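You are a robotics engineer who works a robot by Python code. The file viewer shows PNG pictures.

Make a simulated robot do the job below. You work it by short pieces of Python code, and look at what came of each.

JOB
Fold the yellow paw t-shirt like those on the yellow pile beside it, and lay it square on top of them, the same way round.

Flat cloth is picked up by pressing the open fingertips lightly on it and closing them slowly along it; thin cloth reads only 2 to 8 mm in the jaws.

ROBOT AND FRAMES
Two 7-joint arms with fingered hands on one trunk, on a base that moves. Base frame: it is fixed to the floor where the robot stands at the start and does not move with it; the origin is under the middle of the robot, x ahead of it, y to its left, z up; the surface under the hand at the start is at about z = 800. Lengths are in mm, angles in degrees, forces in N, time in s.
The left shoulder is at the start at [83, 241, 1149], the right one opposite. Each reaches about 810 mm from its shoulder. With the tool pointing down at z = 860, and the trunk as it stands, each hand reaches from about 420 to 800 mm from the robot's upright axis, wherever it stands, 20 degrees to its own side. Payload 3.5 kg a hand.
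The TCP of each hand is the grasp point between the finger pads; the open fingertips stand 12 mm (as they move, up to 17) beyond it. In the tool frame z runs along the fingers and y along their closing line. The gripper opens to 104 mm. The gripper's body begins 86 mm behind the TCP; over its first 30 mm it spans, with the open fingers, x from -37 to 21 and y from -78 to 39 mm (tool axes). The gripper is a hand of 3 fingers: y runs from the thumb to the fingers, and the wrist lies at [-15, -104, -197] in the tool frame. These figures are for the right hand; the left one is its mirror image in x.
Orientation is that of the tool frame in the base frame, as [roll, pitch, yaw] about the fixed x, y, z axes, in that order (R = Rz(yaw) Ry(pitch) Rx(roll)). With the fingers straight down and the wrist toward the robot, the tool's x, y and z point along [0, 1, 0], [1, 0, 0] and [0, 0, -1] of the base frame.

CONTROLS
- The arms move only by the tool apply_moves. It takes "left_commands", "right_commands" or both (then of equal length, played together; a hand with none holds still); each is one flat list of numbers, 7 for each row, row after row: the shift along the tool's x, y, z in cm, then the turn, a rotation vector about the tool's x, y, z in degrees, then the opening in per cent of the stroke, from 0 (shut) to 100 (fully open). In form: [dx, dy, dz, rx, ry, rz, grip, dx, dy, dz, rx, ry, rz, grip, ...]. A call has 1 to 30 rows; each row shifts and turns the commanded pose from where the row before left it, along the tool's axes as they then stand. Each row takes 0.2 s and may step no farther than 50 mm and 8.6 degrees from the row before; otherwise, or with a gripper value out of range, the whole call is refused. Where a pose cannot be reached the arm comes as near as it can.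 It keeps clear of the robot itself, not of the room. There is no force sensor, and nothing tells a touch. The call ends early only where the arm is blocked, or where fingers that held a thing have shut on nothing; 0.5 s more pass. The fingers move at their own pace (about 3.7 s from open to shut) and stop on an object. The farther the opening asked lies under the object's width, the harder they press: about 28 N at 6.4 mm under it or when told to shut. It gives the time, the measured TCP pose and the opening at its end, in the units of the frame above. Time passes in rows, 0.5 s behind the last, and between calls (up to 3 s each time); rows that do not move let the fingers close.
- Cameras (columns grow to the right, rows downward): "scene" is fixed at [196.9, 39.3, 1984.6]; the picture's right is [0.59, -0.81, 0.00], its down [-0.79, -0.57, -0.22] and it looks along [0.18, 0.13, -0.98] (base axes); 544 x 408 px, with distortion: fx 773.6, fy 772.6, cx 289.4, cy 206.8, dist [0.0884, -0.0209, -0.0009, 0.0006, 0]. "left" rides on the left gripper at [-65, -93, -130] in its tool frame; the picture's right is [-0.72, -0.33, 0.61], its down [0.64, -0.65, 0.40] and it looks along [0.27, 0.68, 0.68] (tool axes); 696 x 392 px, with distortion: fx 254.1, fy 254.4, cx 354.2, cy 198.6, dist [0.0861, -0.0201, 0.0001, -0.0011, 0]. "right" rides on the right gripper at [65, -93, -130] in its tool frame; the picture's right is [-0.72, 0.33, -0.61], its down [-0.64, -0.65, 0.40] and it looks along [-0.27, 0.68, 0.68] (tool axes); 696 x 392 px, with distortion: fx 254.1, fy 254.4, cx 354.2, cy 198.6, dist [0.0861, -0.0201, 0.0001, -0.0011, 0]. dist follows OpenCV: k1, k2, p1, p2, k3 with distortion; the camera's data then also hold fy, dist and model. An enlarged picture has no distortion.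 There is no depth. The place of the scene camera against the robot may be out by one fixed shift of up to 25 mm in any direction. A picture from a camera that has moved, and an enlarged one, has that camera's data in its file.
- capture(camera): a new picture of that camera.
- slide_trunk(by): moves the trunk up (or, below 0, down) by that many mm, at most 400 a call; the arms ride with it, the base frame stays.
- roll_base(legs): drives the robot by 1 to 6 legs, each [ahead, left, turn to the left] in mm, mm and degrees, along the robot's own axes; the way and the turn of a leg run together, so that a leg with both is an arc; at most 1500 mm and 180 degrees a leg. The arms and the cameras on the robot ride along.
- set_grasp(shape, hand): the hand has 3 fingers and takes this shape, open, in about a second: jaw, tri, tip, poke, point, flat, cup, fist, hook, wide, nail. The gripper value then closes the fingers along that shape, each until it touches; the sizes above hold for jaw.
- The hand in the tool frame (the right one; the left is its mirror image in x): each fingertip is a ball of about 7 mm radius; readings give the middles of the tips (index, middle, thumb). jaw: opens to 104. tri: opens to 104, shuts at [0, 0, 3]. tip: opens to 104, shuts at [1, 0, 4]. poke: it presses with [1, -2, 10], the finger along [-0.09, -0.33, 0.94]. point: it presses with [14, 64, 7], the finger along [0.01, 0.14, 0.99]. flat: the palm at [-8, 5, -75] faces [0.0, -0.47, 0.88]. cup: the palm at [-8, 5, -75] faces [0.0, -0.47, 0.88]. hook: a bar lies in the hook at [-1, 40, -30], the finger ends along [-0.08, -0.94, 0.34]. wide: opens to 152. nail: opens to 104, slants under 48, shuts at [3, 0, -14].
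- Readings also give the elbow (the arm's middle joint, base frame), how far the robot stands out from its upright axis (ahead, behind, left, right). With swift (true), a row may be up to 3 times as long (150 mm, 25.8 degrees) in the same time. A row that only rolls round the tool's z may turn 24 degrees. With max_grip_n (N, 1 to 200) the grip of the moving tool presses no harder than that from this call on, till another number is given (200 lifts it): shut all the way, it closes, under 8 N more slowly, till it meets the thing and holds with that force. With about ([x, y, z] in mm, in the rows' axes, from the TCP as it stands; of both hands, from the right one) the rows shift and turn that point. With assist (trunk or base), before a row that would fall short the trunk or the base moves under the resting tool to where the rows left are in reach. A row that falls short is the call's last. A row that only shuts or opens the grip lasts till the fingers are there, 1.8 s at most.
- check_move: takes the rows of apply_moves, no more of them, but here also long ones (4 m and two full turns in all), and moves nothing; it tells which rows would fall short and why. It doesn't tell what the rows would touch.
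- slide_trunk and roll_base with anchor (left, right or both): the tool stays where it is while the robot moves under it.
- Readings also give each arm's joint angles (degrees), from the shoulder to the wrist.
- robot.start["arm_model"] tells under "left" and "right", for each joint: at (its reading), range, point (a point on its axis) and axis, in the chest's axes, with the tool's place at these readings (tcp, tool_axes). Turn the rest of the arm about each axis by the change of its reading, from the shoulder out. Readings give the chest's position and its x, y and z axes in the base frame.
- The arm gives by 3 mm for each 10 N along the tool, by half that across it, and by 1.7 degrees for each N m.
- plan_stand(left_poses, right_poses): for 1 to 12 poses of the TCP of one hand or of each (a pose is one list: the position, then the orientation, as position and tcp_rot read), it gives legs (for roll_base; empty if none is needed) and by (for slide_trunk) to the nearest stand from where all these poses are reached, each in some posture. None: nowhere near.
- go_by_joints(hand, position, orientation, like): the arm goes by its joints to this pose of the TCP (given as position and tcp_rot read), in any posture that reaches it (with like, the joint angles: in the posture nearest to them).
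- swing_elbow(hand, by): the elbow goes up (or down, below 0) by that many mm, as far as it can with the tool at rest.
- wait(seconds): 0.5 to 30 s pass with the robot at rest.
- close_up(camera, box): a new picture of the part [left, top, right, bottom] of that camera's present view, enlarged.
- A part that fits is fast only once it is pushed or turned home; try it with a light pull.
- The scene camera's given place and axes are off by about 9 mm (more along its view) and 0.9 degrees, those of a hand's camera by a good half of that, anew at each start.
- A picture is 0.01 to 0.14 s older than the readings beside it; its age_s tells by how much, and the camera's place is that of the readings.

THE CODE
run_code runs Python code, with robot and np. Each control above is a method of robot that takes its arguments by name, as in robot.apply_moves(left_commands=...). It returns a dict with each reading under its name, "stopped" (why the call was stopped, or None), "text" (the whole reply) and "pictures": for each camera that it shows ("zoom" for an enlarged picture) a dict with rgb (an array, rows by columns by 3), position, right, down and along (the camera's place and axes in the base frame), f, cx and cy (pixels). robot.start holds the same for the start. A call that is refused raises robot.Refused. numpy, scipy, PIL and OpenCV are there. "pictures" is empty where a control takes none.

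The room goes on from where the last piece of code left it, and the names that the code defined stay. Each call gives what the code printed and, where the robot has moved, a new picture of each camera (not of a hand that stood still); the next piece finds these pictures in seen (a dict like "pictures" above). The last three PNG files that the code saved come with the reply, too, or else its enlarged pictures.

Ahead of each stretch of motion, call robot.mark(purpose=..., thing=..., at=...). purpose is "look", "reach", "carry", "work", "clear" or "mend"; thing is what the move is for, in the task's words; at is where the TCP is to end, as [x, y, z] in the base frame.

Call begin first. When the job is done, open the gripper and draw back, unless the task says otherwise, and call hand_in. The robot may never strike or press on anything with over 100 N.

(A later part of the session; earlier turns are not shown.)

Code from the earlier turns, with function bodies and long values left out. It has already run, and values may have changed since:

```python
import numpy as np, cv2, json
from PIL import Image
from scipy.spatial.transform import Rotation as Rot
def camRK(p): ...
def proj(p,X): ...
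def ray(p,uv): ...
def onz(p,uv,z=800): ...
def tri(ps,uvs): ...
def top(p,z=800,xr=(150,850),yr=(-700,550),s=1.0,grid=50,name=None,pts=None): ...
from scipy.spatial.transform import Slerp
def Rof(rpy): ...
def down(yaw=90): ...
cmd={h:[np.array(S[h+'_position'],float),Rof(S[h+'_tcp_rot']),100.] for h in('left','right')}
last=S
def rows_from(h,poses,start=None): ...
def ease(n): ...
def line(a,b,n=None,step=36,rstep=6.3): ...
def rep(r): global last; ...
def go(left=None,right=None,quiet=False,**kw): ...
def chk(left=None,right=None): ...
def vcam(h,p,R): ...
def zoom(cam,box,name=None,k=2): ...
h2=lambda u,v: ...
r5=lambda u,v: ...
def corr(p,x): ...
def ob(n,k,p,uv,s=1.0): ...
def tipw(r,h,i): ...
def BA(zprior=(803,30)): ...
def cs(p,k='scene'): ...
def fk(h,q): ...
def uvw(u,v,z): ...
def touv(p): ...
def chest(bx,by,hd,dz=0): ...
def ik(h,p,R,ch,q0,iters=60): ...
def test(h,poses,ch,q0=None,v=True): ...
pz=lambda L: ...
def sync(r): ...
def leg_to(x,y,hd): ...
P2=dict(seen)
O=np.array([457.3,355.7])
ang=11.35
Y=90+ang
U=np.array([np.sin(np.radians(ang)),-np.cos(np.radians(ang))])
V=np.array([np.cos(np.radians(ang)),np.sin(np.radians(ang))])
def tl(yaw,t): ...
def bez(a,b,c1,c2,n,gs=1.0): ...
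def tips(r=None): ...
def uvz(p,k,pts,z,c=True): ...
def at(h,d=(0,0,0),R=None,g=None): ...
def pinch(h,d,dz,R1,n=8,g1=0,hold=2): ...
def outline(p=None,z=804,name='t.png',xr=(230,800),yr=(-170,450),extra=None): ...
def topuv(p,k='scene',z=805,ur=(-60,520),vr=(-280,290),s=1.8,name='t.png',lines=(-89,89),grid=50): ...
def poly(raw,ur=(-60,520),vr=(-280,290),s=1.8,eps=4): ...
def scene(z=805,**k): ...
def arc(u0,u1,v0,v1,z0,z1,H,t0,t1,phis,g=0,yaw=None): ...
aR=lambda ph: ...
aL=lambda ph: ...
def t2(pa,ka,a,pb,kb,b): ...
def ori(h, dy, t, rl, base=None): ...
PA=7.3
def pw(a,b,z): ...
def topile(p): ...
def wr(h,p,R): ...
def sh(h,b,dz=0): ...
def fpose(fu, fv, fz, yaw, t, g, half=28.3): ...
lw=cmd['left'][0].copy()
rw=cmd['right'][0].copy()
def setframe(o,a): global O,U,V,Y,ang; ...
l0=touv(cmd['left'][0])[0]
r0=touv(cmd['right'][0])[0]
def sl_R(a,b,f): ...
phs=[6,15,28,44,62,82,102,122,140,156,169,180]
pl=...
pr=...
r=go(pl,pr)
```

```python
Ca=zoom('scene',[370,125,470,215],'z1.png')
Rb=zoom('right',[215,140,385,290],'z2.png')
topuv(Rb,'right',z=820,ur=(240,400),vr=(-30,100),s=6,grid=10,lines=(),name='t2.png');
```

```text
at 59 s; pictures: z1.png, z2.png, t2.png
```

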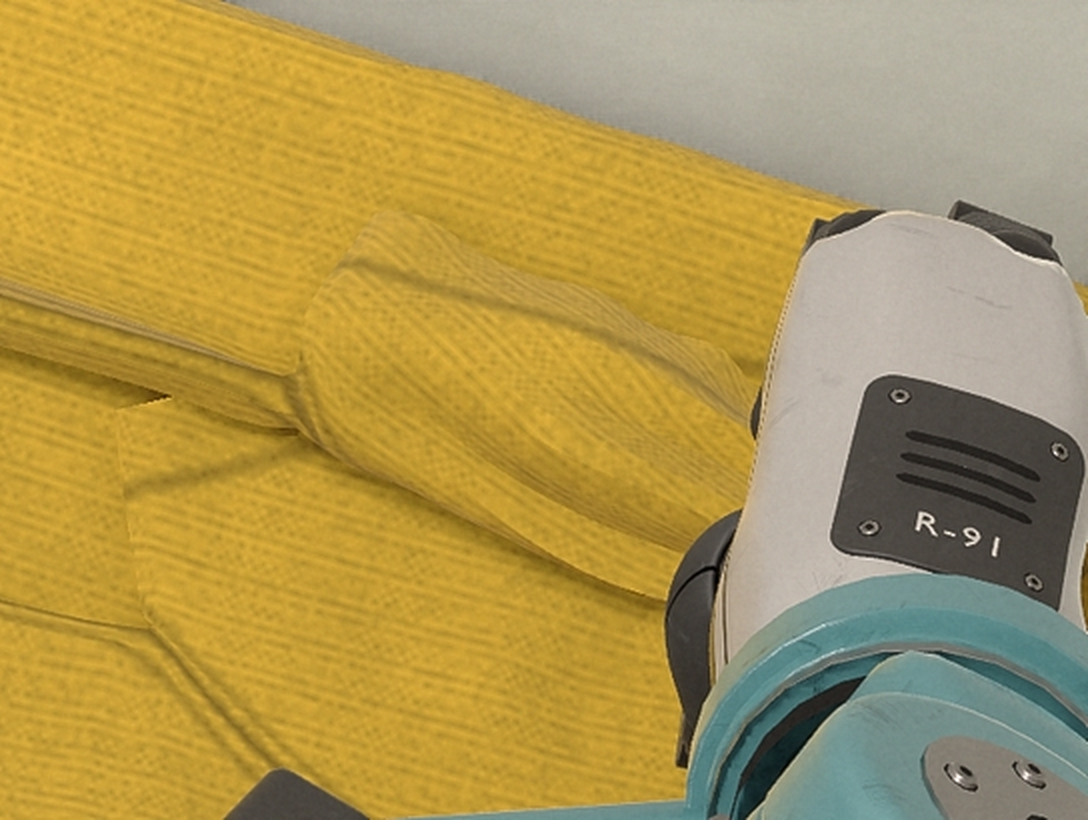

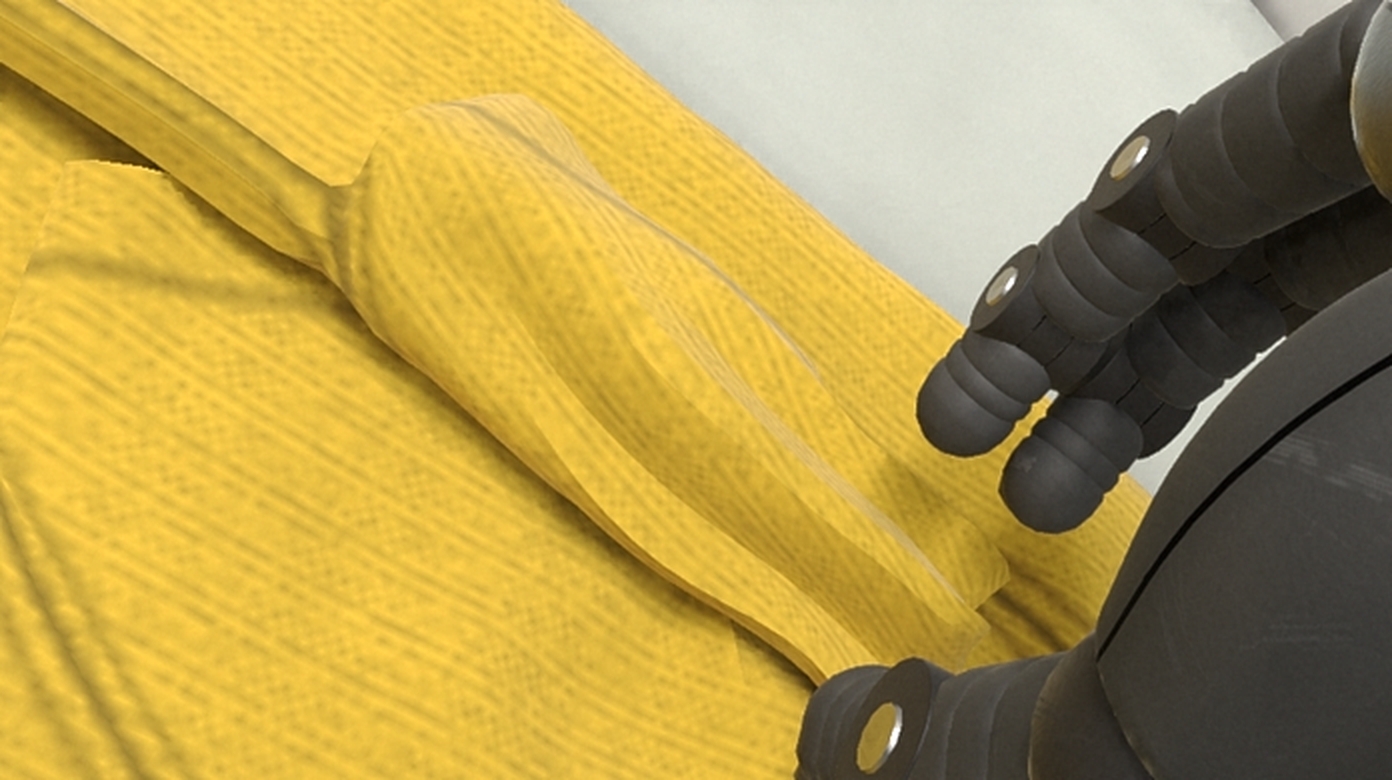

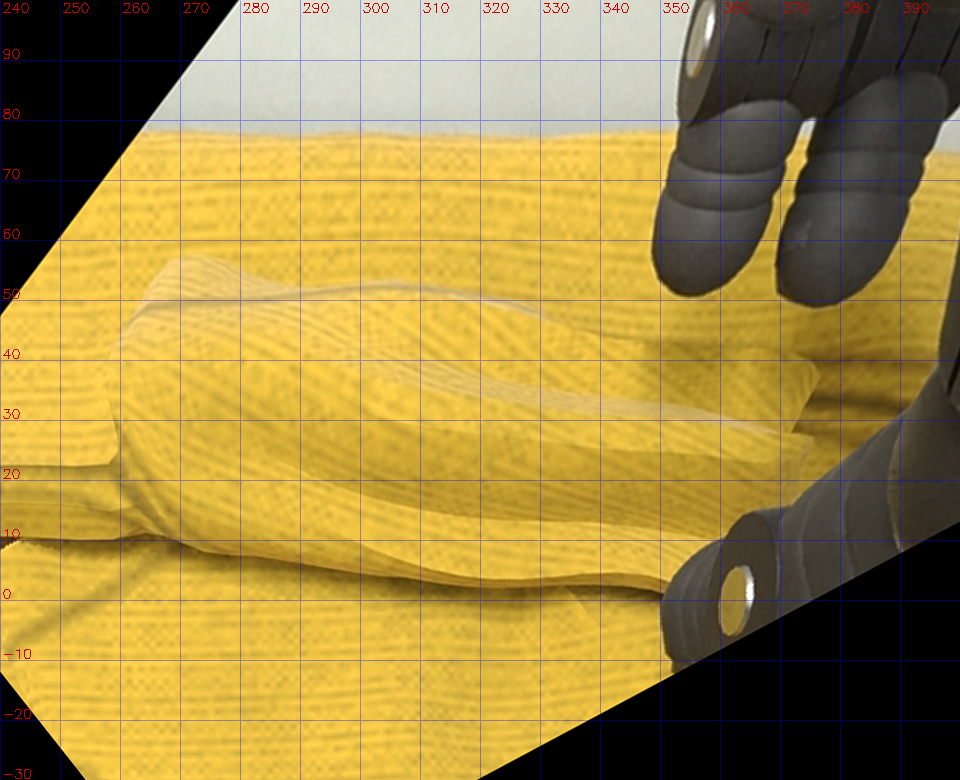

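```python
topuv(Ca,'scene',z=822,ur=(240,400),vr=(-30,100),s=6,grid=10,lines=(),name='t2.png');
print(t2(Rb,'right',(415,107),Ca,'scene',(343,264)),t2(Rb,'right',(330,188),Ca,'scene',(286,375)),t2(Rb,'right',(160,170),Ca,'scene',(170,398)),t2(Rb,'right',(510,94),Ca,'scene',(385,211)))
def curvematch(pa,ka,A,pb,kb,B):
    B=np.array(B,float);Bs=np.vstack([B[i]+(B[i+1]-B[i])*t for i in range(len(B)-1) for t in np.linspace(0,1,25)])
    for a in A:
        res=[t2(pa,ka,a,pb,kb,b) for b in Bs];print(min(res,key=lambda x:x[1]))
print('stitch');curvematch(Rb,'right',[(500,127),(620,203),(720,272),(810,365)],Ca,'scene',[(343,264),(420,283),(500,305),(600,332),(680,375),(740,418)])
print('front pleat');curvematch(Rb,'right',[(450,390),(575,497),(690,590)],Ca,'scene',[(300,435),(400,485),(500,535),(600,580),(665,600)])
```

```text
([260.9, 44.6, 818.2], np.float64(2.5)) ([258.8, 22.6, 820.2], np.float64(0.7)) ([241.6, 15.0, 812.7], np.float64(0.3)) ([267.3, 56.5, 818.8], np.float64(0.3))
stitch
([269.3, 43.0, 826.6], np.float64(0.1))
([288.6, 42.7, 829.6], np.float64(0.1))
([306.1, 42.8, 830.8], np.float64(0.1))
([324.9, 38.6, 831.2], np.float64(0.1))
front pleat
([286.1, 11.7, 813.2], np.float64(0.1))
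([307.6, 7.2, 816.0], np.float64(0.2))
([328.7, 5.7, 815.0], np.float64(0.1))
at 59 s; pictures: t2.png
```

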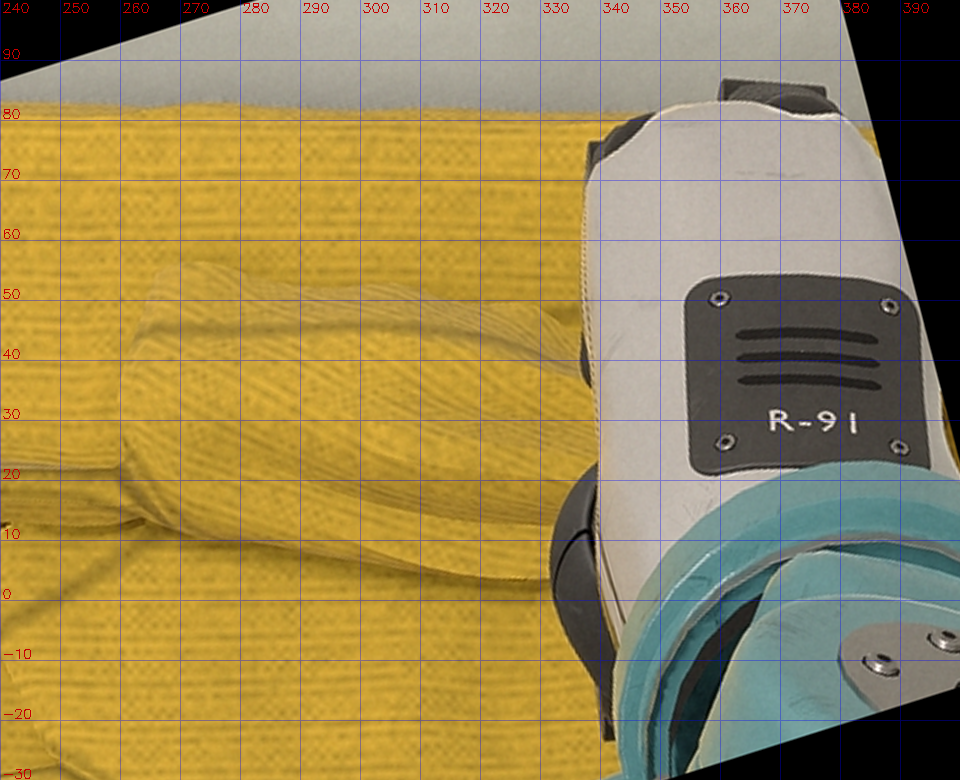

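```python
yy=Y-4
a=(uvw(323,43,850),tl(yy,1),23);b=(uvw(323,43,826.5),tl(yy,1),23)
pr=line(cmd['right'],a,4)+line(a,b,4)
pr+=[(uvw(323,43-0.8*i,826.5),tl(yy,1),g) for i,g in enumerate([17,11,5,0,0,0])]
r=chk(None,pr+[(uvw(315,5,850),tl(yy-10,8),0),(uvw(302,-30,830),tl(yy-20,12),0),(uvw(285,-75,826),tl(yy-20,-3),0)])
if 'every row' in r['text']:
    robot.mark(purpose='mend',thing='bunched far sleeve of the yellow paw t-shirt',at=list(b[0]))
    r=go(None,pr,max_grip_n=10);tips()
    zoom('right',[200,150,430,340],'z2.png');
```

```text
every row is in reach
right fingertips at the last pose, as now bent (base frame): [[497.0, 62.0, 821.0], [495.0, 45.0, 821.0], [448.0, 61.0, 824.0]]
t 62.5 stopped None
  left [480.4, 337.5, 856.3] [177.0, 0.0, 108.7] w 29.8 err [0.5 0.5 0.3] q [58.3, 22.4, -59.0, 107.6, 16.6, -96.0, 65.5] elb [198.0, 523.0, 967.0]
  right [593.1, 57.3, 826.6] [179.0, 0.1, 104.1] w 9.0 err [ 1.2 -0.5  0.1] q [97.8, 42.2, -110.8, 97.6, 45.0, -51.5, 75.6] elb [372.0, -213.0, 1128.0]
  base [-30.2, 131.7, 12.4] chest [28.5, 146.6, 1151.6]
  left [[28.4, 41.0, 853.8], [11.4, 41.7, 853.1], [23.3, -4.5, 852.0]] [[-6.1, 22.1, 3.7], [10.9, 23.0, 4.4], [-0.3, -23.3, 3.1]]
  right [[320.0, 48.9, 823.0], [334.7, 47.3, 824.5], [323.4, 33.9, 825.0]] [[4.5, 8.6, 3.7], [-10.3, 7.9, 2.3], [0.1, -6.2, 1.5]]
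at 63 s; pictures: scene, right, z2.png
```

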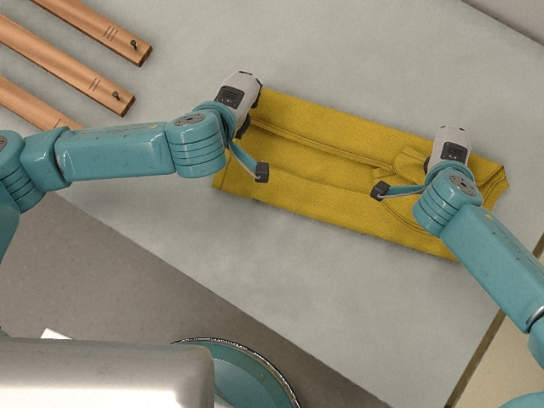

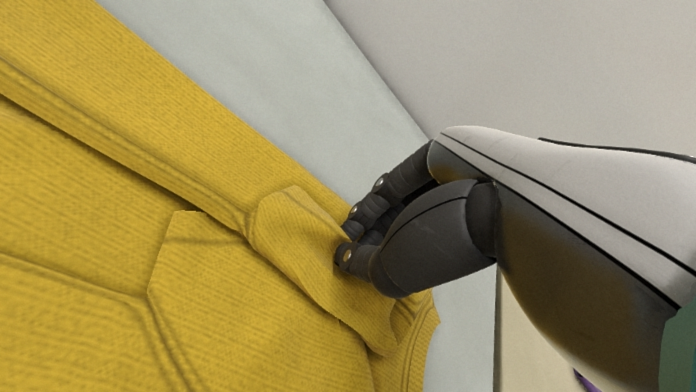

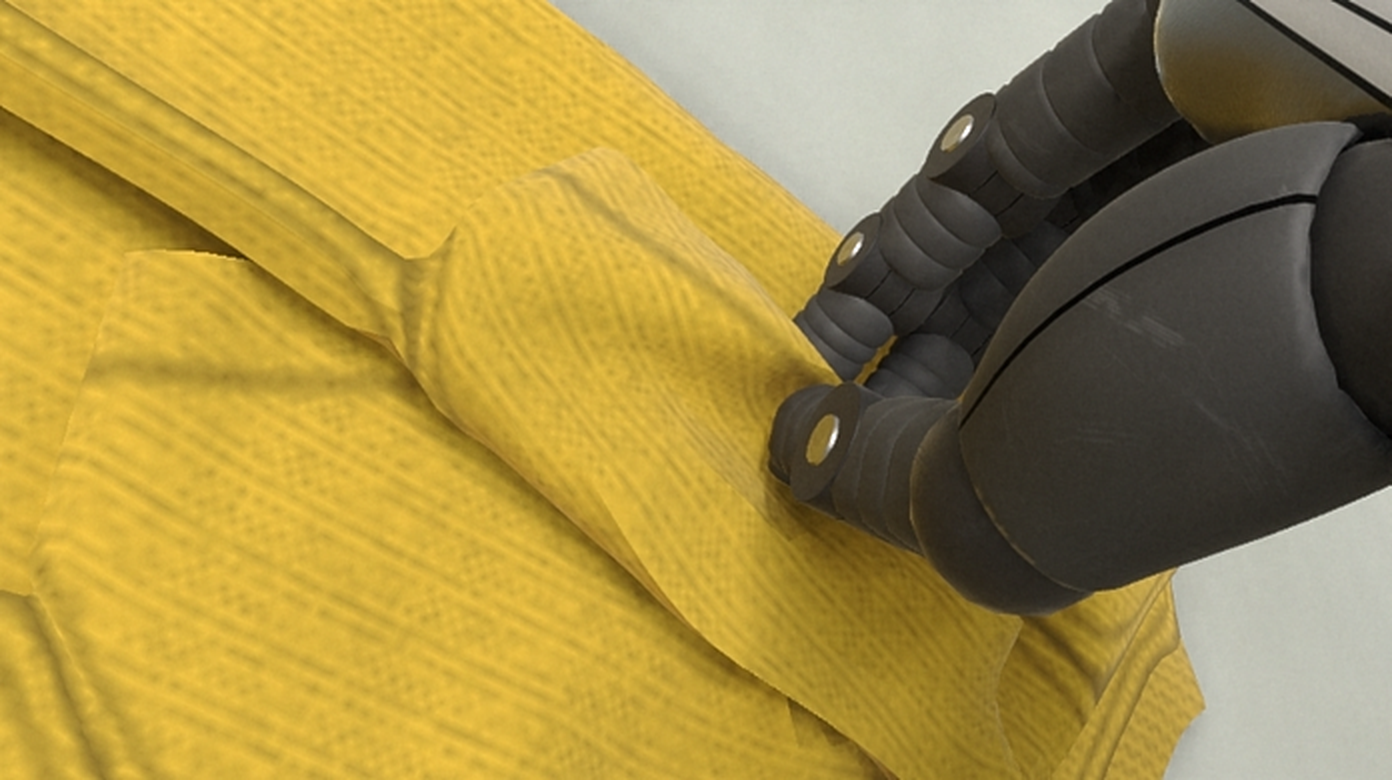

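```python
e=(uvw(303,-26,832),tl(yy-20,14),0)
pr=bez(cmd['right'],e,uvw(321,32,868),uvw(308,-18,866),8)
robot.mark(purpose='mend',thing='bunched far sleeve of the yellow paw t-shirt',at=list(e[0]))
r=go(None,pr);tips()
scene(z=808,vr=(-160,220),s=2.2);zoom('right',[130,120,420,360],'z2.png');
```

```text
t 64.7 stopped None
  left [480.3, 337.4, 856.4] [177.0, 0.0, 108.7] w 29.8 err [0.4 0.4 0.4] q [58.2, 22.4, -59.1, 107.4, 16.5, -95.8, 65.5] elb [197.0, 523.0, 968.0]
  right [524.2, 56.5, 832.3] [165.9, -0.1, 84.1] w 8.8 err [ 0.3 -0.5  0.3] q [90.8, 40.2, -110.7, 118.8, 20.2, -86.3, 112.1] elb [372.0, -204.0, 1100.0]
  base [-30.2, 131.7, 12.4] chest [28.0, 146.4, 1152.8]
  left [[28.5, 40.8, 853.9], [11.5, 41.5, 853.2], [23.4, -4.6, 852.1]] [[-6.1, 22.1, 3.7], [10.9, 23.0, 4.4], [-0.3, -23.3, 3.1]]
  right [[303.1, -15.5, 830.8], [316.3, -22.4, 832.0], [301.2, -30.9, 829.3]] [[4.5, 8.6, 3.7], [-10.3, 7.9, 2.3], [0.1, -6.2, 1.5]]
[[24, 88], [27, 73], [27, 57], [25, 54], [19, 53], [17, 43], [25, 31], [25, 21], [19, 5], [20, -2], [10, -2], [10, -7], [54, -28], [65, -25], [75, -29], [82, -56], [65, -61], [62, -57], [24, -38], [4, -23], [5, -25], [2, -25], [12, -42], [13, -50], [0, -68], [2, -90], [54, -90], [74, -87], [87, -89], [165, -90], [171, -88], [184, -77], [196, -85], [196, -82], [248, -81], [257, -63], [264, -55], [270, -30], [292, 22], [297, 26], [310, 30], [326, 25], [331, 28], [342, 23], [342, 19], [344, 19], [340, 15], [345, -4], [344, -11], [327, -50], [329, -89], [415, -87], [420, -85], [430, -65], [439, -56], [428, -35], [424, -5], [428, 25], [441, 51], [434, 59], [425, 78], [361, 84], [278, 87], [28, 90], [25, 84]]
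at 65 s; pictures: scene, right, t.png, z2.png
```

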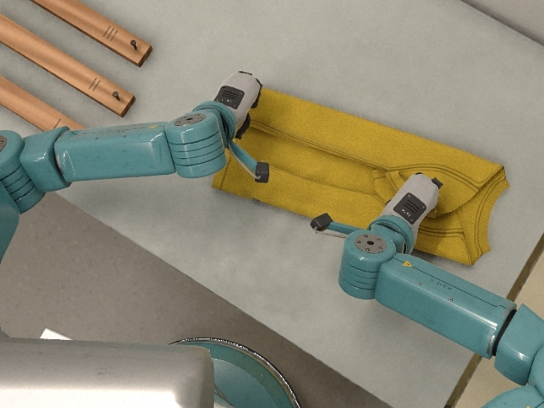

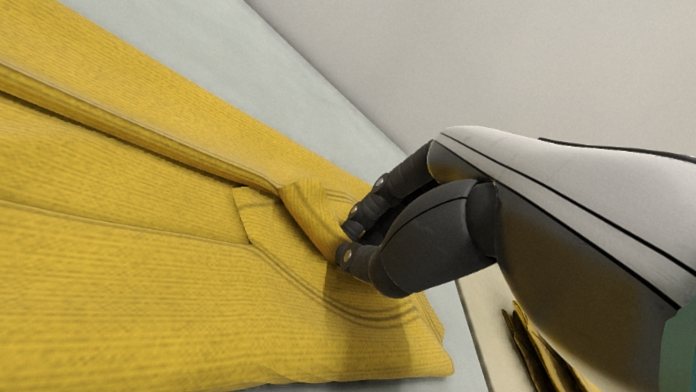

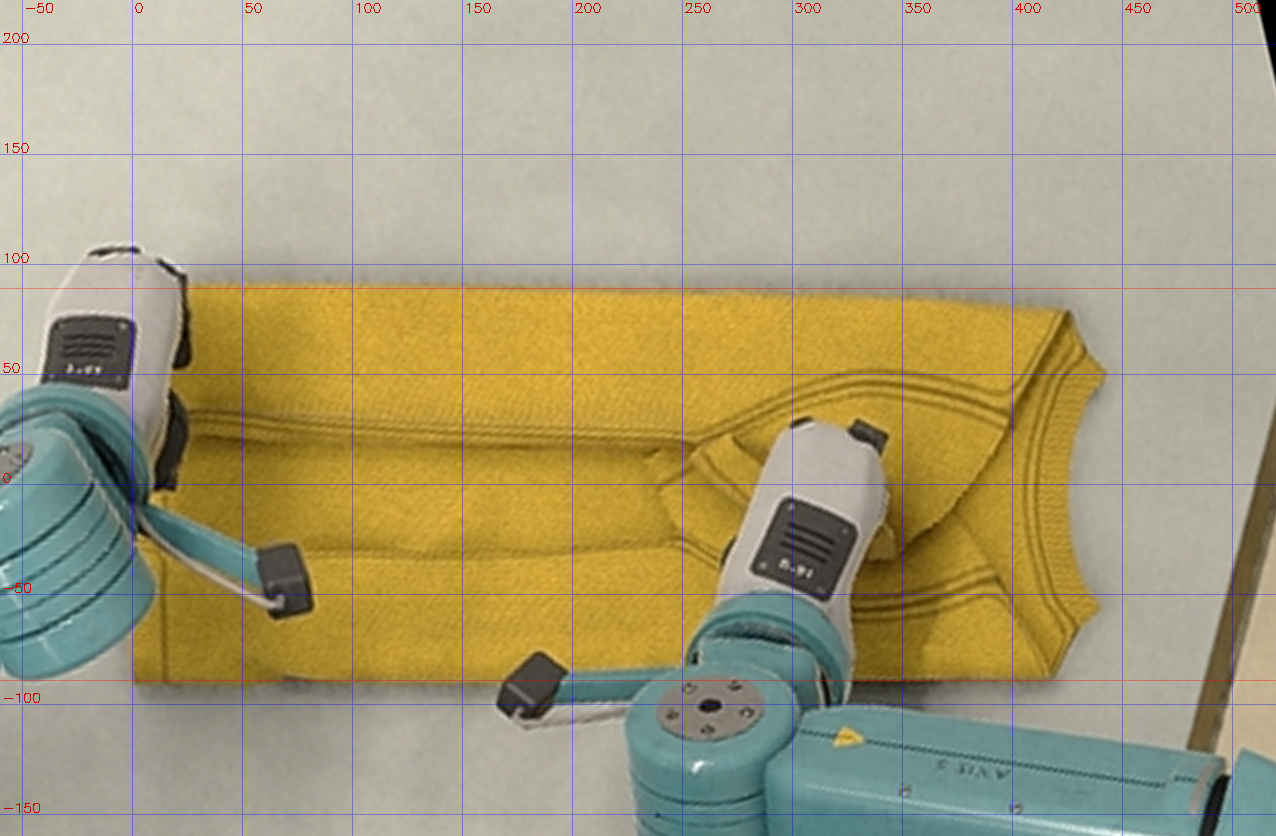

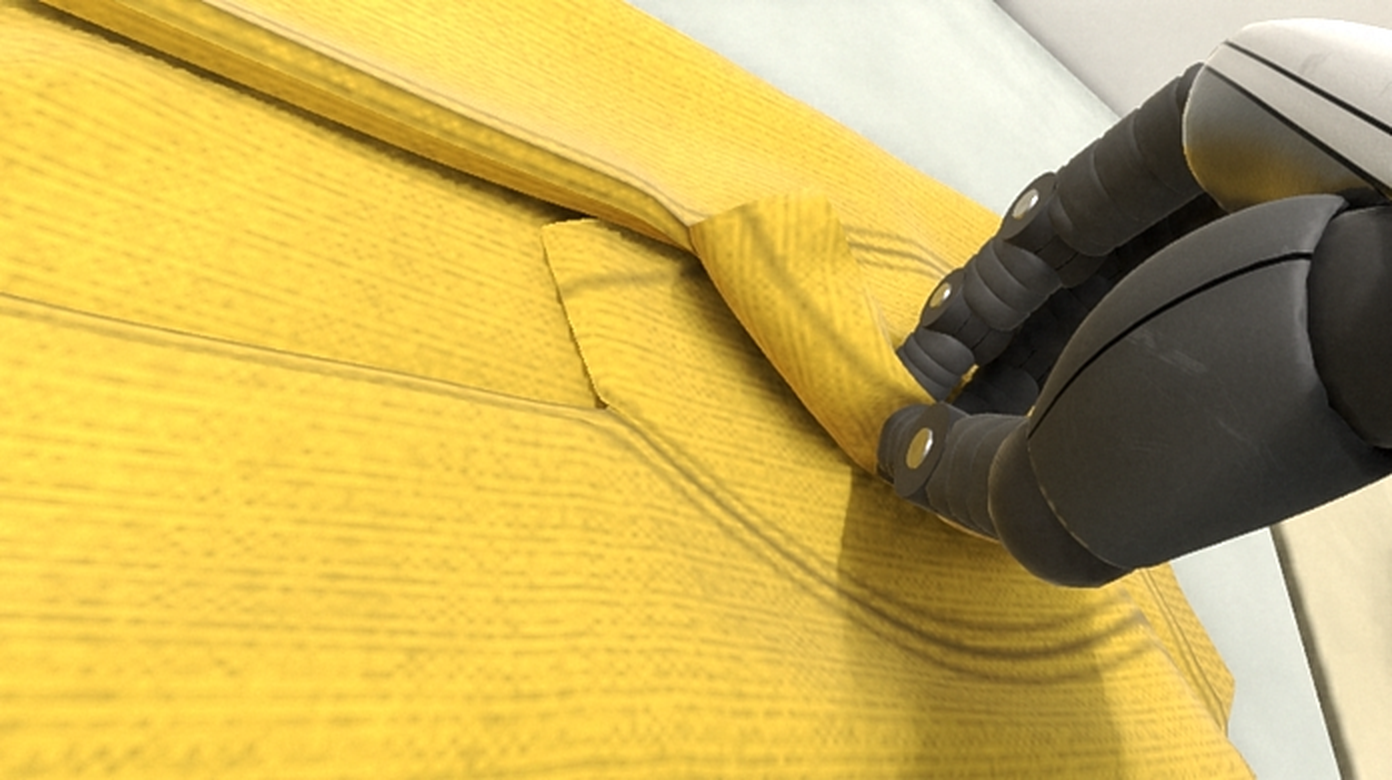

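```python
y2=yy-20
pr=[fpose(310,-18,830,y2,10,10,11),fpose(310,-18,827,y2,4,16,15),fpose(309,-19,824.5,y2,-2,20,17),fpose(307,-23,823,y2,-8,20,17),fpose(303,-32,822.5,y2,-10,20,17),fpose(298,-43,822.5,y2,-10,20,17),fpose(293,-54,823,y2,-10,20,17),fpose(288,-64,826,y2,-10,20,17),fpose(284,-71,835,y2,-8,20,17),fpose(282,-74,848,y2,-5,20,17),fpose(282,-74,860,y2,-3,20,17)]
r=chk(None,pr)
if 'every row' in r['text']:
    robot.mark(purpose='clear',thing='far sleeve of the yellow paw t-shirt',at=list(pr[-1][0]))
    r=go(None,pr);tips()
    scene(z=808,vr=(-160,220),s=2.2);Ra=zoom('right',[130,100,420,340],'z2.png');
```

```text
every row is in reach
right fingertips at the last pose, as now bent (base frame): [[464.0, 71.0, 862.0], [463.0, 55.0, 863.0], [450.0, 67.0, 864.0]]
t 67.4 stopped None
  left [480.3, 337.5, 856.3] [177.0, 0.0, 108.7] w 29.8 err [0.4 0.5 0.3] q [58.2, 22.4, -59.1, 107.4, 16.5, -95.8, 65.5] elb [197.0, 523.0, 968.0]
  right [456.5, 66.3, 865.7] [-177.0, -0.1, 83.6] w 18.7 err [ 1.2 -0.2  0.7] q [97.1, 42.0, -104.3, 126.7, 45.6, -88.3, 108.6] elb [372.0, -211.0, 1130.1]
  base [-30.2, 131.7, 12.4] chest [28.1, 146.5, 1152.8]
  left [[28.4, 40.9, 853.8], [11.4, 41.6, 853.1], [23.3, -4.6, 852.0]] [[-6.1, 22.1, 3.7], [10.9, 23.0, 4.4], [-0.3, -23.3, 3.1]]
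  right [[275.0, -69.5, 860.8], [290.7, -75.3, 860.7], [266.3, -103.6, 863.2]] [[5.9, 17.0, 4.0], [-10.8, 18.2, 4.0], [-0.2, -17.7, 3.4]]
[[24, 88], [27, 57], [25, 54], [19, 53], [17, 42], [24, 34], [25, 22], [20, 7], [20, -2], [10, -2], [10, -7], [58, -30], [63, -25], [74, -28], [79, -35], [82, -56], [65, -61], [62, -57], [33, -43], [4, -23], [5, -25], [2, -25], [11, -40], [13, -49], [0, -68], [2, -90], [53, -90], [73, -87], [156, -90], [220, -90], [241, -80], [247, -74], [248, -65], [271, -15], [276, -9], [288, -5], [305, -9], [320, -19], [325, -46], [328, -44], [328, -52], [321, -55], [343, -56], [320, -56], [312, -73], [312, -80], [316, -89], [415, -87], [420, -85], [430, -65], [439, -57], [431, -44], [426, -29], [425, 1], [431, 34], [442, 50], [434, 59], [425, 78], [353, 85], [61, 90], [30, 90], [25, 83]]
at 67 s; pictures: scene, right, t.png, z2.png
```

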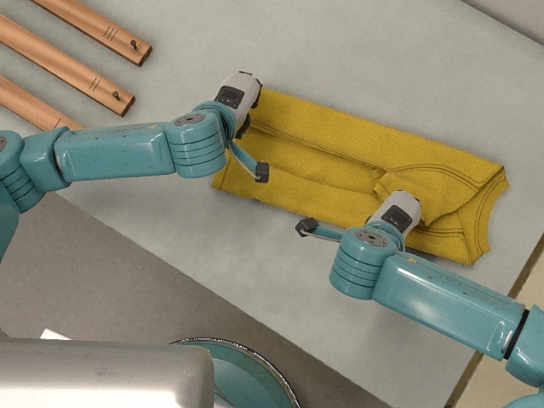

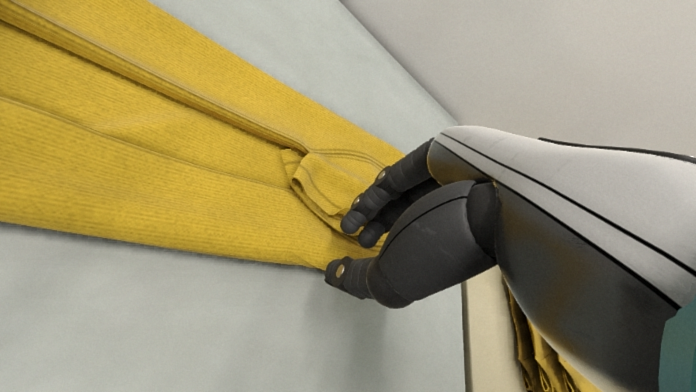

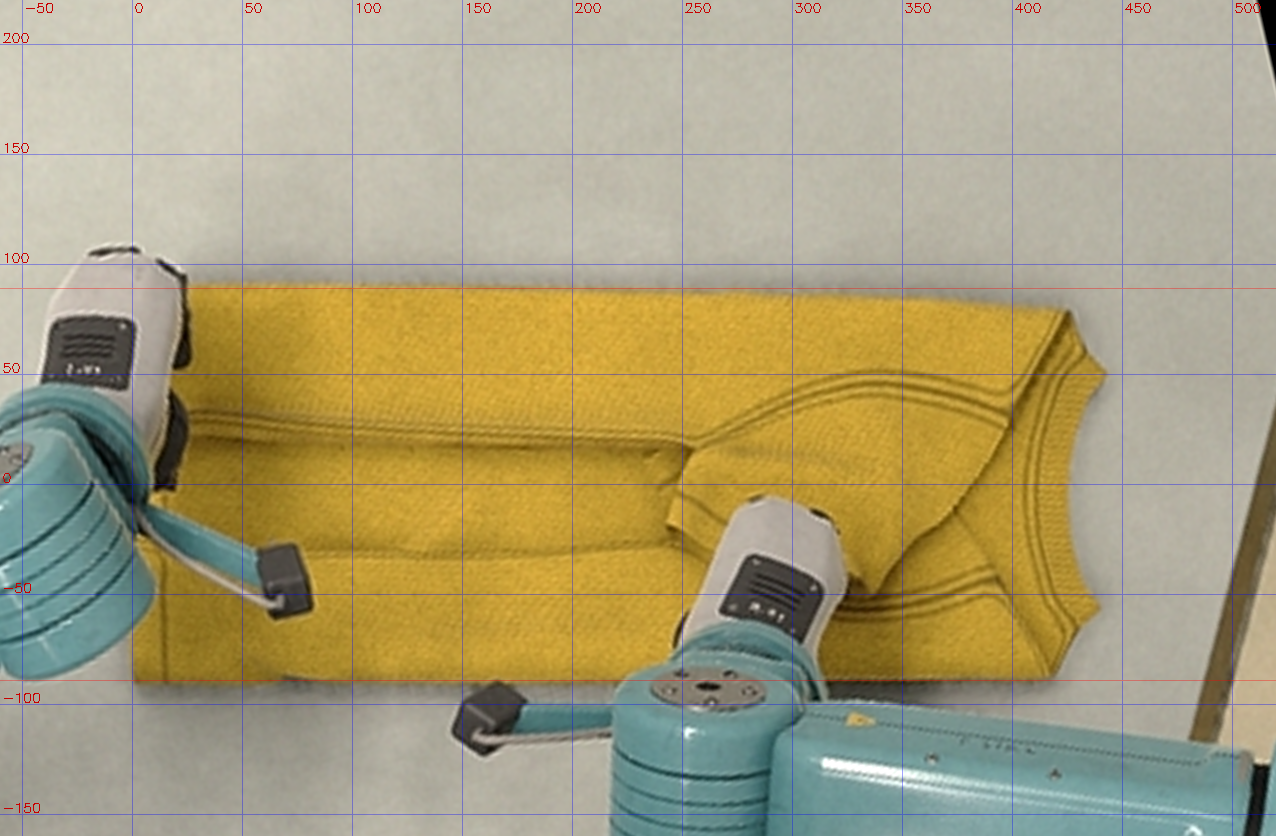

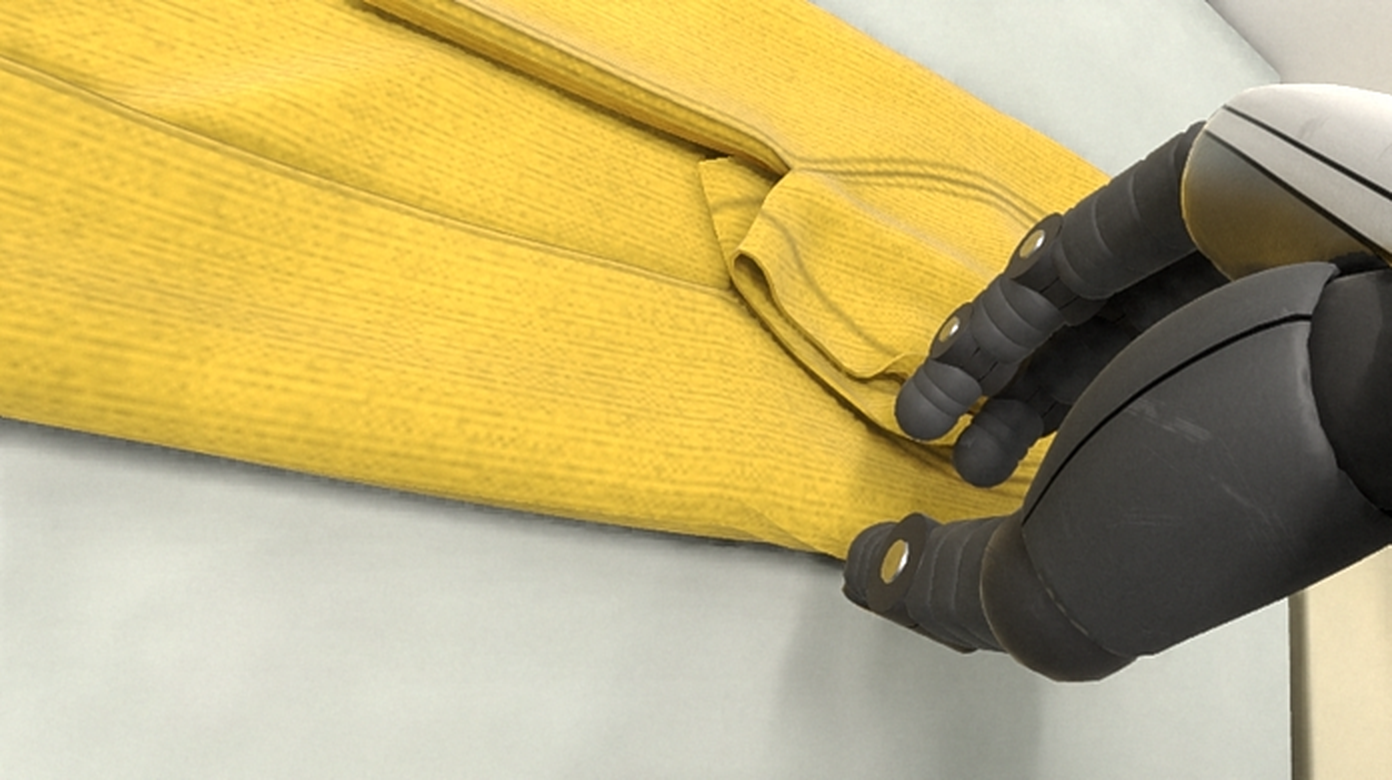

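```python
import itertools
def seq(h,v,dy0,dy1):
    s=1 if h=='left' else -1
    return [(uvw(22,v,813),ori(h,dy0,0,0)),(uvw(100,v,930),ori(h,dy0,0,0)),(uvw(220,v-2,975),ori(h,(dy0+dy1)/2,0,0)),(uvw(405,v-4,830),ori(h,dy1,-10*s,0)),(uvw(420,v-4,813),ori(h,dy1,0,0)),(uvw(300,v-4,1030),ori(h,dy1,10*s,5))]
res=[]
for near,far in(('left','right'),('right','left')):
  for by in(40,70,100,130,160):
    for hd in range(-20,25,5):
      bx=250-0.062*by-252
      b=(bx,by,hd);ds=[]
      for h,v in((near,-62),(far,62)):
        ds+=[np.linalg.norm(wr(h,p,R)-sh(h,b)) for p,R in seq(h,v,12,12)]
      res.append((round(max(ds)),near,b,np.round(ds).astype(int).tolist()))
for nr in('left','right'):
    for x in sorted([r_ for r_ in res if r_[1]==nr])[:5]: print(x)
```

```text
(588, 'left', (-6.340000000000003, 70, 15), [394, 383, 430, 588, 575, 443, 588, 543, 517, 552, 552, 510])
(591, 'left', (-8.199999999999989, 100, 10), [371, 363, 418, 587, 574, 435, 591, 550, 529, 573, 572, 524])
(591, 'left', (-4.47999999999999, 40, 20), [420, 405, 443, 591, 578, 452, 586, 538, 506, 533, 534, 498])
(595, 'left', (-10.060000000000002, 130, 5), [349, 345, 408, 587, 574, 430, 595, 557, 543, 595, 594, 540])
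(606, 'left', (-10.060000000000002, 130, 10), [368, 367, 430, 606, 593, 450, 574, 535, 521, 576, 575, 519])
(576, 'right', (-8.199999999999989, 100, -15), [576, 534, 514, 561, 560, 510, 404, 383, 416, 561, 549, 424])
(577, 'right', (-10.060000000000002, 130, -15), [559, 520, 507, 565, 564, 505, 396, 381, 423, 577, 564, 434])
(577, 'right', (-6.340000000000003, 70, -10), [577, 531, 503, 537, 537, 496, 425, 404, 432, 567, 556, 436])
(580, 'right', (-4.47999999999999, 40, -5), [580, 528, 493, 515, 516, 483, 449, 426, 448, 575, 564, 450])
(582, 'right', (-8.199999999999989, 100, -10), [559, 515, 493, 540, 539, 489, 417, 400, 437, 582, 570, 445])
at 67 s; pictures: none, as the robot has not moved
```

```python
c=cs(vcam('right',[287.8,-4.8,834.9],Rof([176.1,-0.2,101.3])),'right')
print('leg foot',onz(c,[(177,380),(183,369),(186,387)],0).round().tolist(),'leg up',onz(c,[(303,340)],600).round().tolist(),onz(c,[(303,340)],700).round().tolist())
print('beige leg',onz(c,[(275,390),(283,381),(350,381)],0).round().tolist())
c=cs(P2['right'],'right');print('pedal',onz(c,[(268,388),(280,383),(281,391)],15).round().tolist())
def fulltest(near,far,b,dy0,dy1):
    ch=chest(*b);o={}
    for h,v in((near,-62),(far,62)):
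        q=last[h+'_joint angles'];s=seq(h,v,dy0,dy1)
        pre=[(p,R) for p,R,g in line((s[0][0]+[0,0,50],down(90+b[2]),0),(s[0][0],s[0][1],0),4)]
        print(h,b);q0=q
        for p,R in pre[:-1]: q0=ik(h,p,R,ch,q0)[0]
        test(h,s,ch,q0)
fulltest('right','left',(30,100,-10),10,10)
fulltest('left','right',(30,90,12),10,10)
```

```text
leg foot [[295.0, -98.0, 0.0], [317.0, -90.0, 0.0], [296.0, -129.0, 0.0]] leg up [[327.0, -104.0, 600.0]] [[285.0, -64.0, 700.0]]
beige leg [[420.0, -349.0, 0.0], [451.0, -357.0, -0.0], [600.0, -592.0, -0.0]]
pedal [[24.0, -355.0, 15.0], [17.0, -400.0, 15.0], [-8.0, -398.0, 15.0]]
right (30, 100, -10)
    right [403. 313. 813.] [ 75. -23. -90.  58.  84. -54. -31.] 12.3 0 elb [ 328.  -50. 1037.]
    right [427. 239. 930.] [ 88. -10. -81.  78.  91. -64. -24.] 0.0 13 elb [ 361. -123. 1094.]
    right [462. 124. 975.] [ 91.   8. -74.  87.  99. -72. -32.] 0.0 31 elb [ 358. -215. 1109.]
    right [517. -52. 830.] [ 68.  24. -60.  70. 102. -78. -74.] 0.0 37 elb [ 292. -293. 1008.]
    right [522. -67. 813.] [ 71.  24. -67.  71.  97. -76. -70.] 0.0 39 elb [ 300. -292. 1021.]
    right [ 485.   48. 1030.] [103.  15. -76.  89. 103. -79. -34.] 0.0 36 elb [ 349. -251. 1171.]
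left (30, 100, -10)
    left [521. 351. 813.] [ 34.  76. -41. 108.  92. -46. -34.] 0.0 36 elb [ 255.  596. 1072.]
    left [545. 277. 930.] [ 60.  67. -46. 114.  87. -66. -13.] 0.0 30 elb [ 312.  567. 1075.]
    left [580. 162. 975.] [ 84.  48. -64. 104.  82. -69.   1.] 0.0 40 elb [ 398.  488. 1098.]
    left [635. -14. 830.] [ 81.   3. -73.  50.  70. -63.  -9.] 0.0 26 elb [ 431.  262. 1058.]
    left [640. -29. 813.] [ 75.   7. -70.  56.  66. -52.  -9.] 0.0 30 elb [ 424.  284. 1029.]
    left [ 603.   86. 1030.] [ 89.  38. -64. 102.  75. -64.   7.] 0.0 42 elb [ 424.  444. 1113.]
left (30, 90, 12)
    left [403. 313. 813.] [ 57.  54. -66. 118.  75. -55. -19.] 0.0 26 elb [ 158.  598. 1023.]
    left [427. 239. 930.] [ 79.  42. -70. 121.  79. -66.   1.] 0.0 23 elb [ 242.  568. 1071.]
    left [462. 124. 975.] [ 92.  20. -77. 108.  78. -66.  13.] 0.0 36 elb [ 324.  478. 1115.]
    left [517. -52. 830.] [ 80. -23. -83.  45.  68. -61.  -3.] 45.7 0 elb [ 333.  253. 1063.]
    left [522. -67. 813.] [ 75. -21. -84.  52.  64. -50.  -3.] 0.0 2 elb [ 326.  261. 1037.]
    left [ 485.   48. 1030.] [ 97.  10. -75. 103.  71. -61.  18.] 0.0 33 elb [ 346.  429. 1138.]
right (30, 90, 12)
    right [521. 351. 813.] [ 77. -12. -73.  40.  84. -57. -44.] 0.0 11 elb [ 400.   17. 1044.]
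    right [545. 277. 930.] [ 87.   6. -71.  66.  89. -68. -32.] 0.0 29 elb [ 447.  -70. 1087.]
    right [580. 162. 975.] [ 89.  23. -67.  76.  97. -75. -37.] 0.0 40 elb [ 454. -162. 1105.]
    right [635. -14. 830.] [ 65.  36. -48.  59. 102. -79. -78.] 0.0 36 elb [ 405. -241. 1017.]
    right [640. -29. 813.] [ 68.  36. -55.  60.  96. -78. -74.] 0.0 37 elb [ 411. -238. 1027.]
    right [ 603.   86. 1030.] [102.  31. -74.  79. 101. -82. -38.] 0.0 33 elb [ 450. -200. 1164.]
at 67 s; pictures: none, as the robot has not moved
```

```python
import time
QS={'left':[60,50,-60,105,80,-55,-15],'right':[80,10,-72,70,90,-65,-35]}
def score(near,far,b,sq):
    ch=chest(*b);worst=99;dm=0;o={}
    for h,v in((near,-62),(far,62)):
        q=QS[h];o[h]=[]
        for p,R in sq(h,v):
            q,e,mg,_=ik(h,p,R,ch,q,30);m_=mg if e<1 else -e
            worst=min(worst,m_);o[h].append(round(m_))
    return round(worst),near,b,o
t0=time.time();out=[]
sq=lambda h,v:[seq(h,v,12,12)[i] for i in(0,3,4)]
for near,far,ys,hs in(('right','left',(110,140,170),(-12,-6,0)),('left','right',(40,70),(4,10,16))):
    for by in ys:
        for hd in hs: out.append(score(near,far,(28,by,hd),sq))
for x in sorted(out,key=lambda x:-x[0])[:10]: print(x)
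def sqp(h,v):
    s=1 if h=='left' else -1
    return [(pw(205,v,1060),ori(h,15,10*s,10,90+PA)),(pw(100,v,1000),ori(h,12,15*s,6,90+PA)),(pw(28,v,885),ori(h,10,20*s,3,90+PA))]
out=[]
for near,far,hs in(('right','left',(-20,-28,-36)),('left','right',(-5,-12,-20))):
    for by in(-60,-90):
        for hd in hs: out.append(score(near,far,(20,by,hd),sqp))
for x in sorted(out,key=lambda x:-x[0]): print(x)
print(time.time()-t0)
```

```text
(9, 'right', (28, 170, -12), {'right': [11, 34, 35], 'left': [29, 9, 17]})
(7, 'right', (28, 110, -6), {'right': [7, 41, 41], 'left': [38, 13, 19]})
(5, 'right', (28, 140, -12), {'right': [5, 36, 37], 'left': [31, 20, 25]})
(1, 'left', (28, 40, 16), {'left': [33, 2, 6], 'right': [1, 40, 40]})
(-6, 'right', (28, 140, -6), {'right': [13, 39, 39], 'left': [36, -6, 11]})
(-15, 'right', (28, 110, -12), {'right': [-15, 39, 39], 'left': [33, 27, 31]})
(-23, 'left', (28, 70, 10), {'left': [25, 5, 9], 'right': [-23, 43, 41]})
(-67, 'right', (28, 110, 0), {'right': [15, 45, 43], 'left': [43, -67, -3]})
(-68, 'right', (28, 140, 0), {'right': [21, 43, 42], 'left': [41, -68, -27]})
(-77, 'left', (28, 70, 16), {'left': [31, -77, -3], 'right': [14, 43, 41]})
(23, 'right', (20, -90, -28), {'right': [24, 31, 23], 'left': [29, 53, 44]})
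(21, 'right', (20, -60, -28), {'right': [22, 30, 27], 'left': [21, 49, 48]})
(11, 'right', (20, -60, -36), {'right': [11, 20, 12], 'left': [37, 48, 39]})
(11, 'right', (20, -90, -20), {'right': [26, 33, 36], 'left': [11, 42, 54]})
(9, 'right', (20, -90, -36), {'right': [20, 18, 9], 'left': [44, 43, 36]})
(-16, 'right', (20, -60, -20), {'right': [24, 31, 38], 'left': [-16, 37, 51]})
(-35, 'left', (20, -90, -20), {'left': [17, 40, 28], 'right': [-35, -18, -21]})
(-39, 'left', (20, -90, -12), {'left': [4, 31, 37], 'right': [8, -39, 23]})
(-43, 'left', (20, -60, -20), {'left': [10, 37, 33], 'right': [-43, -17, -23]})
(-61, 'left', (20, -60, -12), {'left': [-61, 26, 42], 'right': [-13, 26, 27]})
(-106, 'left', (20, -90, -5), {'left': [-106, 22, 39], 'right': [23, 29, 36]})
(-194, 'left', (20, -60, -5), {'left': [-194, 17, 33], 'right': [21, 28, 36]})
1.1853039264678955
at 67 s; pictures: none, as the robot has not moved
```

```python
lg=leg_to(25,138,-9.5);print(lg)
robot.mark(purpose='reach',thing='hem corners of the yellow paw t-shirt',at=list(uvw(27,-64,850)))
r=robot.roll_base(legs=[lg],anchor='both');rep(r);sync(r);tips()
```

```text
[55.680071430674296, 4.931133243438962, -21.9]
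t 71.2 stopped None
  left [480.1, 339.0, 856.1] [176.8, 0.2, 109.3] w 29.8 err [0.2 2.  0.1] q [37.5, 55.4, -46.8, 141.1, 18.1, -105.9, 86.0] elb [286.0, 578.0, 990.0]
  right [456.5, 67.7, 865.2] [-177.1, 0.1, 83.8] w 18.7 err [1.2 1.2 0.2] q [96.5, 14.8, -102.8, 116.6, 47.0, -86.6, 103.8] elb [349.0, -211.0, 1124.0]
  base [22.7, 141.0, -9.9] chest [84.5, 128.4, 1152.0]
  left [[26.7, 41.2, 853.7], [9.7, 41.7, 853.0], [22.0, -4.3, 851.7]] [[-6.1, 22.1, 3.7], [10.9, 23.0, 4.4], [-0.3, -23.3, 3.1]]
  right [[273.6, -69.1, 860.3], [289.3, -74.8, 860.3], [265.0, -103.2, 862.7]] [[5.9, 17.0, 4.0], [-10.8, 18.2, 4.0], [-0.2, -17.7, 3.4]]
at 71 s; pictures: scene
```

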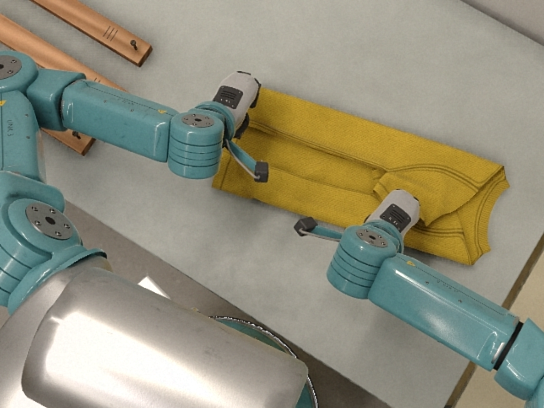

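```python
gl=(uvw(27,63,842),ori('left',10,0,0),26);gr=(uvw(27,-64,842),ori('right',10,0,0),26)
pl=bez(cmd['left'],gl,uvw(23,40,872),uvw(27,63,872),17)
pr=bez(cmd['right'],gr,uvw(190,-85,890),uvw(40,-66,895),17)
def harc(h,v0,v1,u0,u1,phs,z0=813,z1=832,H=135,g=0):
    s=1 if h=='left' else -1;out=[]
    for ph in phs:
        c=(1-np.cos(np.radians(ph)))/2;sn=np.sin(np.radians(ph))
        out.append((uvw(u0+(u1-u0)*c,v0+(v1-v0)*c,z0+(z1-z0)*c+H*sn),ori(h,10,-12*s*c,4*c),g))
    return out
fl=[(uvw(27,63,813),gl[1],26)]+harc('left',63,58,42,385,[0,30,60,90,120,150,180])+[(uvw(418,58,812),ori('left',10,0,0),40)]
fr=[(uvw(27,-64,813),gr[1],26)]+harc('right',-64,-64,42,385,[0,30,60,90,120,150,180])+[(uvw(418,-64,812),ori('right',10,0,0),40)]
r=chk(pl+fl,pr+fr)
```

```text
every row is in reach
left fingertips at the last pose, as now bent (base frame): [[644.0, -50.0, 808.0], [659.0, -41.0, 808.0], [628.0, -6.0, 809.0]]
right fingertips at the last pose, as now bent (base frame): [[515.0, -48.0, 808.0], [531.0, -45.0, 808.0], [525.0, -82.0, 809.0]]
at 71 s; pictures: scene
```

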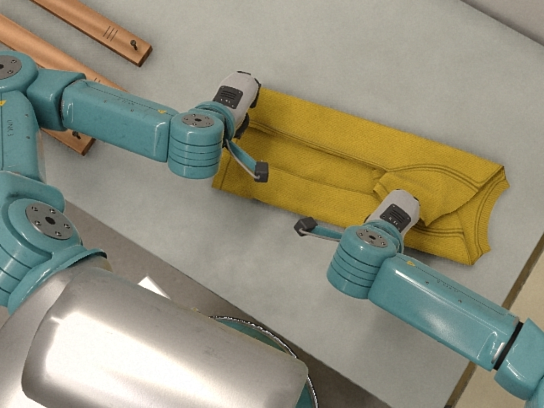

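```python
def balls(h,p,R):
    s=1 if h=='right' else -1
    B=[([65*s,-93,-130],24),([30*s,-90,-150],15),([-15*s,-104,-197],45),([-8*s,-55,-140],36),([-5*s,-10,-100],32),([-5*s,25,-70],22),([-5*s,-45,-70],24),([0,0,-10],25)]
    return [(p+R.apply(c),r_) for c,r_ in B]
def gap(pl,pr): return [round(min(np.linalg.norm(a-b)-ra-rb for a,ra in balls('left',l[0],l[1]) for b,rb in balls('right',r_[0],r_[1]))) for l,r_ in zip(pl,pr)]
gp=gap(pl+fl,pr+fr);print(gp)
if min(gp)>8:
    robot.mark(purpose='reach',thing='hem corners of the yellow paw t-shirt',at=list(gr[0]))
    r=go(pl,pr);tips()
    La=zoom('left',[300,130,560,350],'z1.png');Ra=zoom('right',[150,130,410,350],'z2.png')
    a=topuv(La,'left',z=806,ur=(-40,100),vr=(-110,110),s=4,grid=10,name='ta.png');b=topuv(Ra,'right',z=806,ur=(-40,100),vr=(-110,110),s=4,grid=10,name='tb.png')
    Image.fromarray(np.hstack([np.array(Image.open('ta.png')),np.array(Image.open('tb.png'))])).save('t.png')
    for n in('z1.png','z2.png'): Image.open(n).save(n)
```

```text
[63, 67, 72, 78, 85, 94, 93, 86, 77, 66, 55, 46, 39, 35, 35, 39, 45, 45, 45, 44, 44, 43, 41, 41, 40, 43]
t 75.1 stopped None
  left [523.4, 347.0, 842.7] [-179.9, 0.0, 27.5] w 27.1 err [-0.6  0.   0.7] q [44.5, 70.9, -45.6, 112.3, 85.1, -52.5, -22.5] elb [273.0, 623.0, 1062.0]
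  right [402.0, 308.6, 841.7] [179.7, 0.1, -171.9] w 25.2 err [-1.1  0.6 -0.3] q [81.8, -13.5, -91.5, 73.8, 86.8, -53.1, -25.0] elb [348.0, -60.0, 1058.0]
  base [22.7, 141.0, -9.9] chest [84.4, 128.4, 1152.0]
  left [[49.2, 60.3, 838.6], [45.3, 77.8, 838.2], [5.3, 58.7, 839.4]] [[-5.9, 21.7, 4.1], [12.0, 20.8, 4.5], [-0.1, -21.8, 3.3]]
  right [[5.7, -67.5, 837.7], [8.5, -50.4, 837.6], [46.3, -67.9, 838.2]] [[6.1, 19.7, 4.1], [-11.3, 19.8, 4.2], [-0.4, -20.4, 3.4]]
at 75 s; pictures: scene, right, left, t.png, z1.png, z2.png
```

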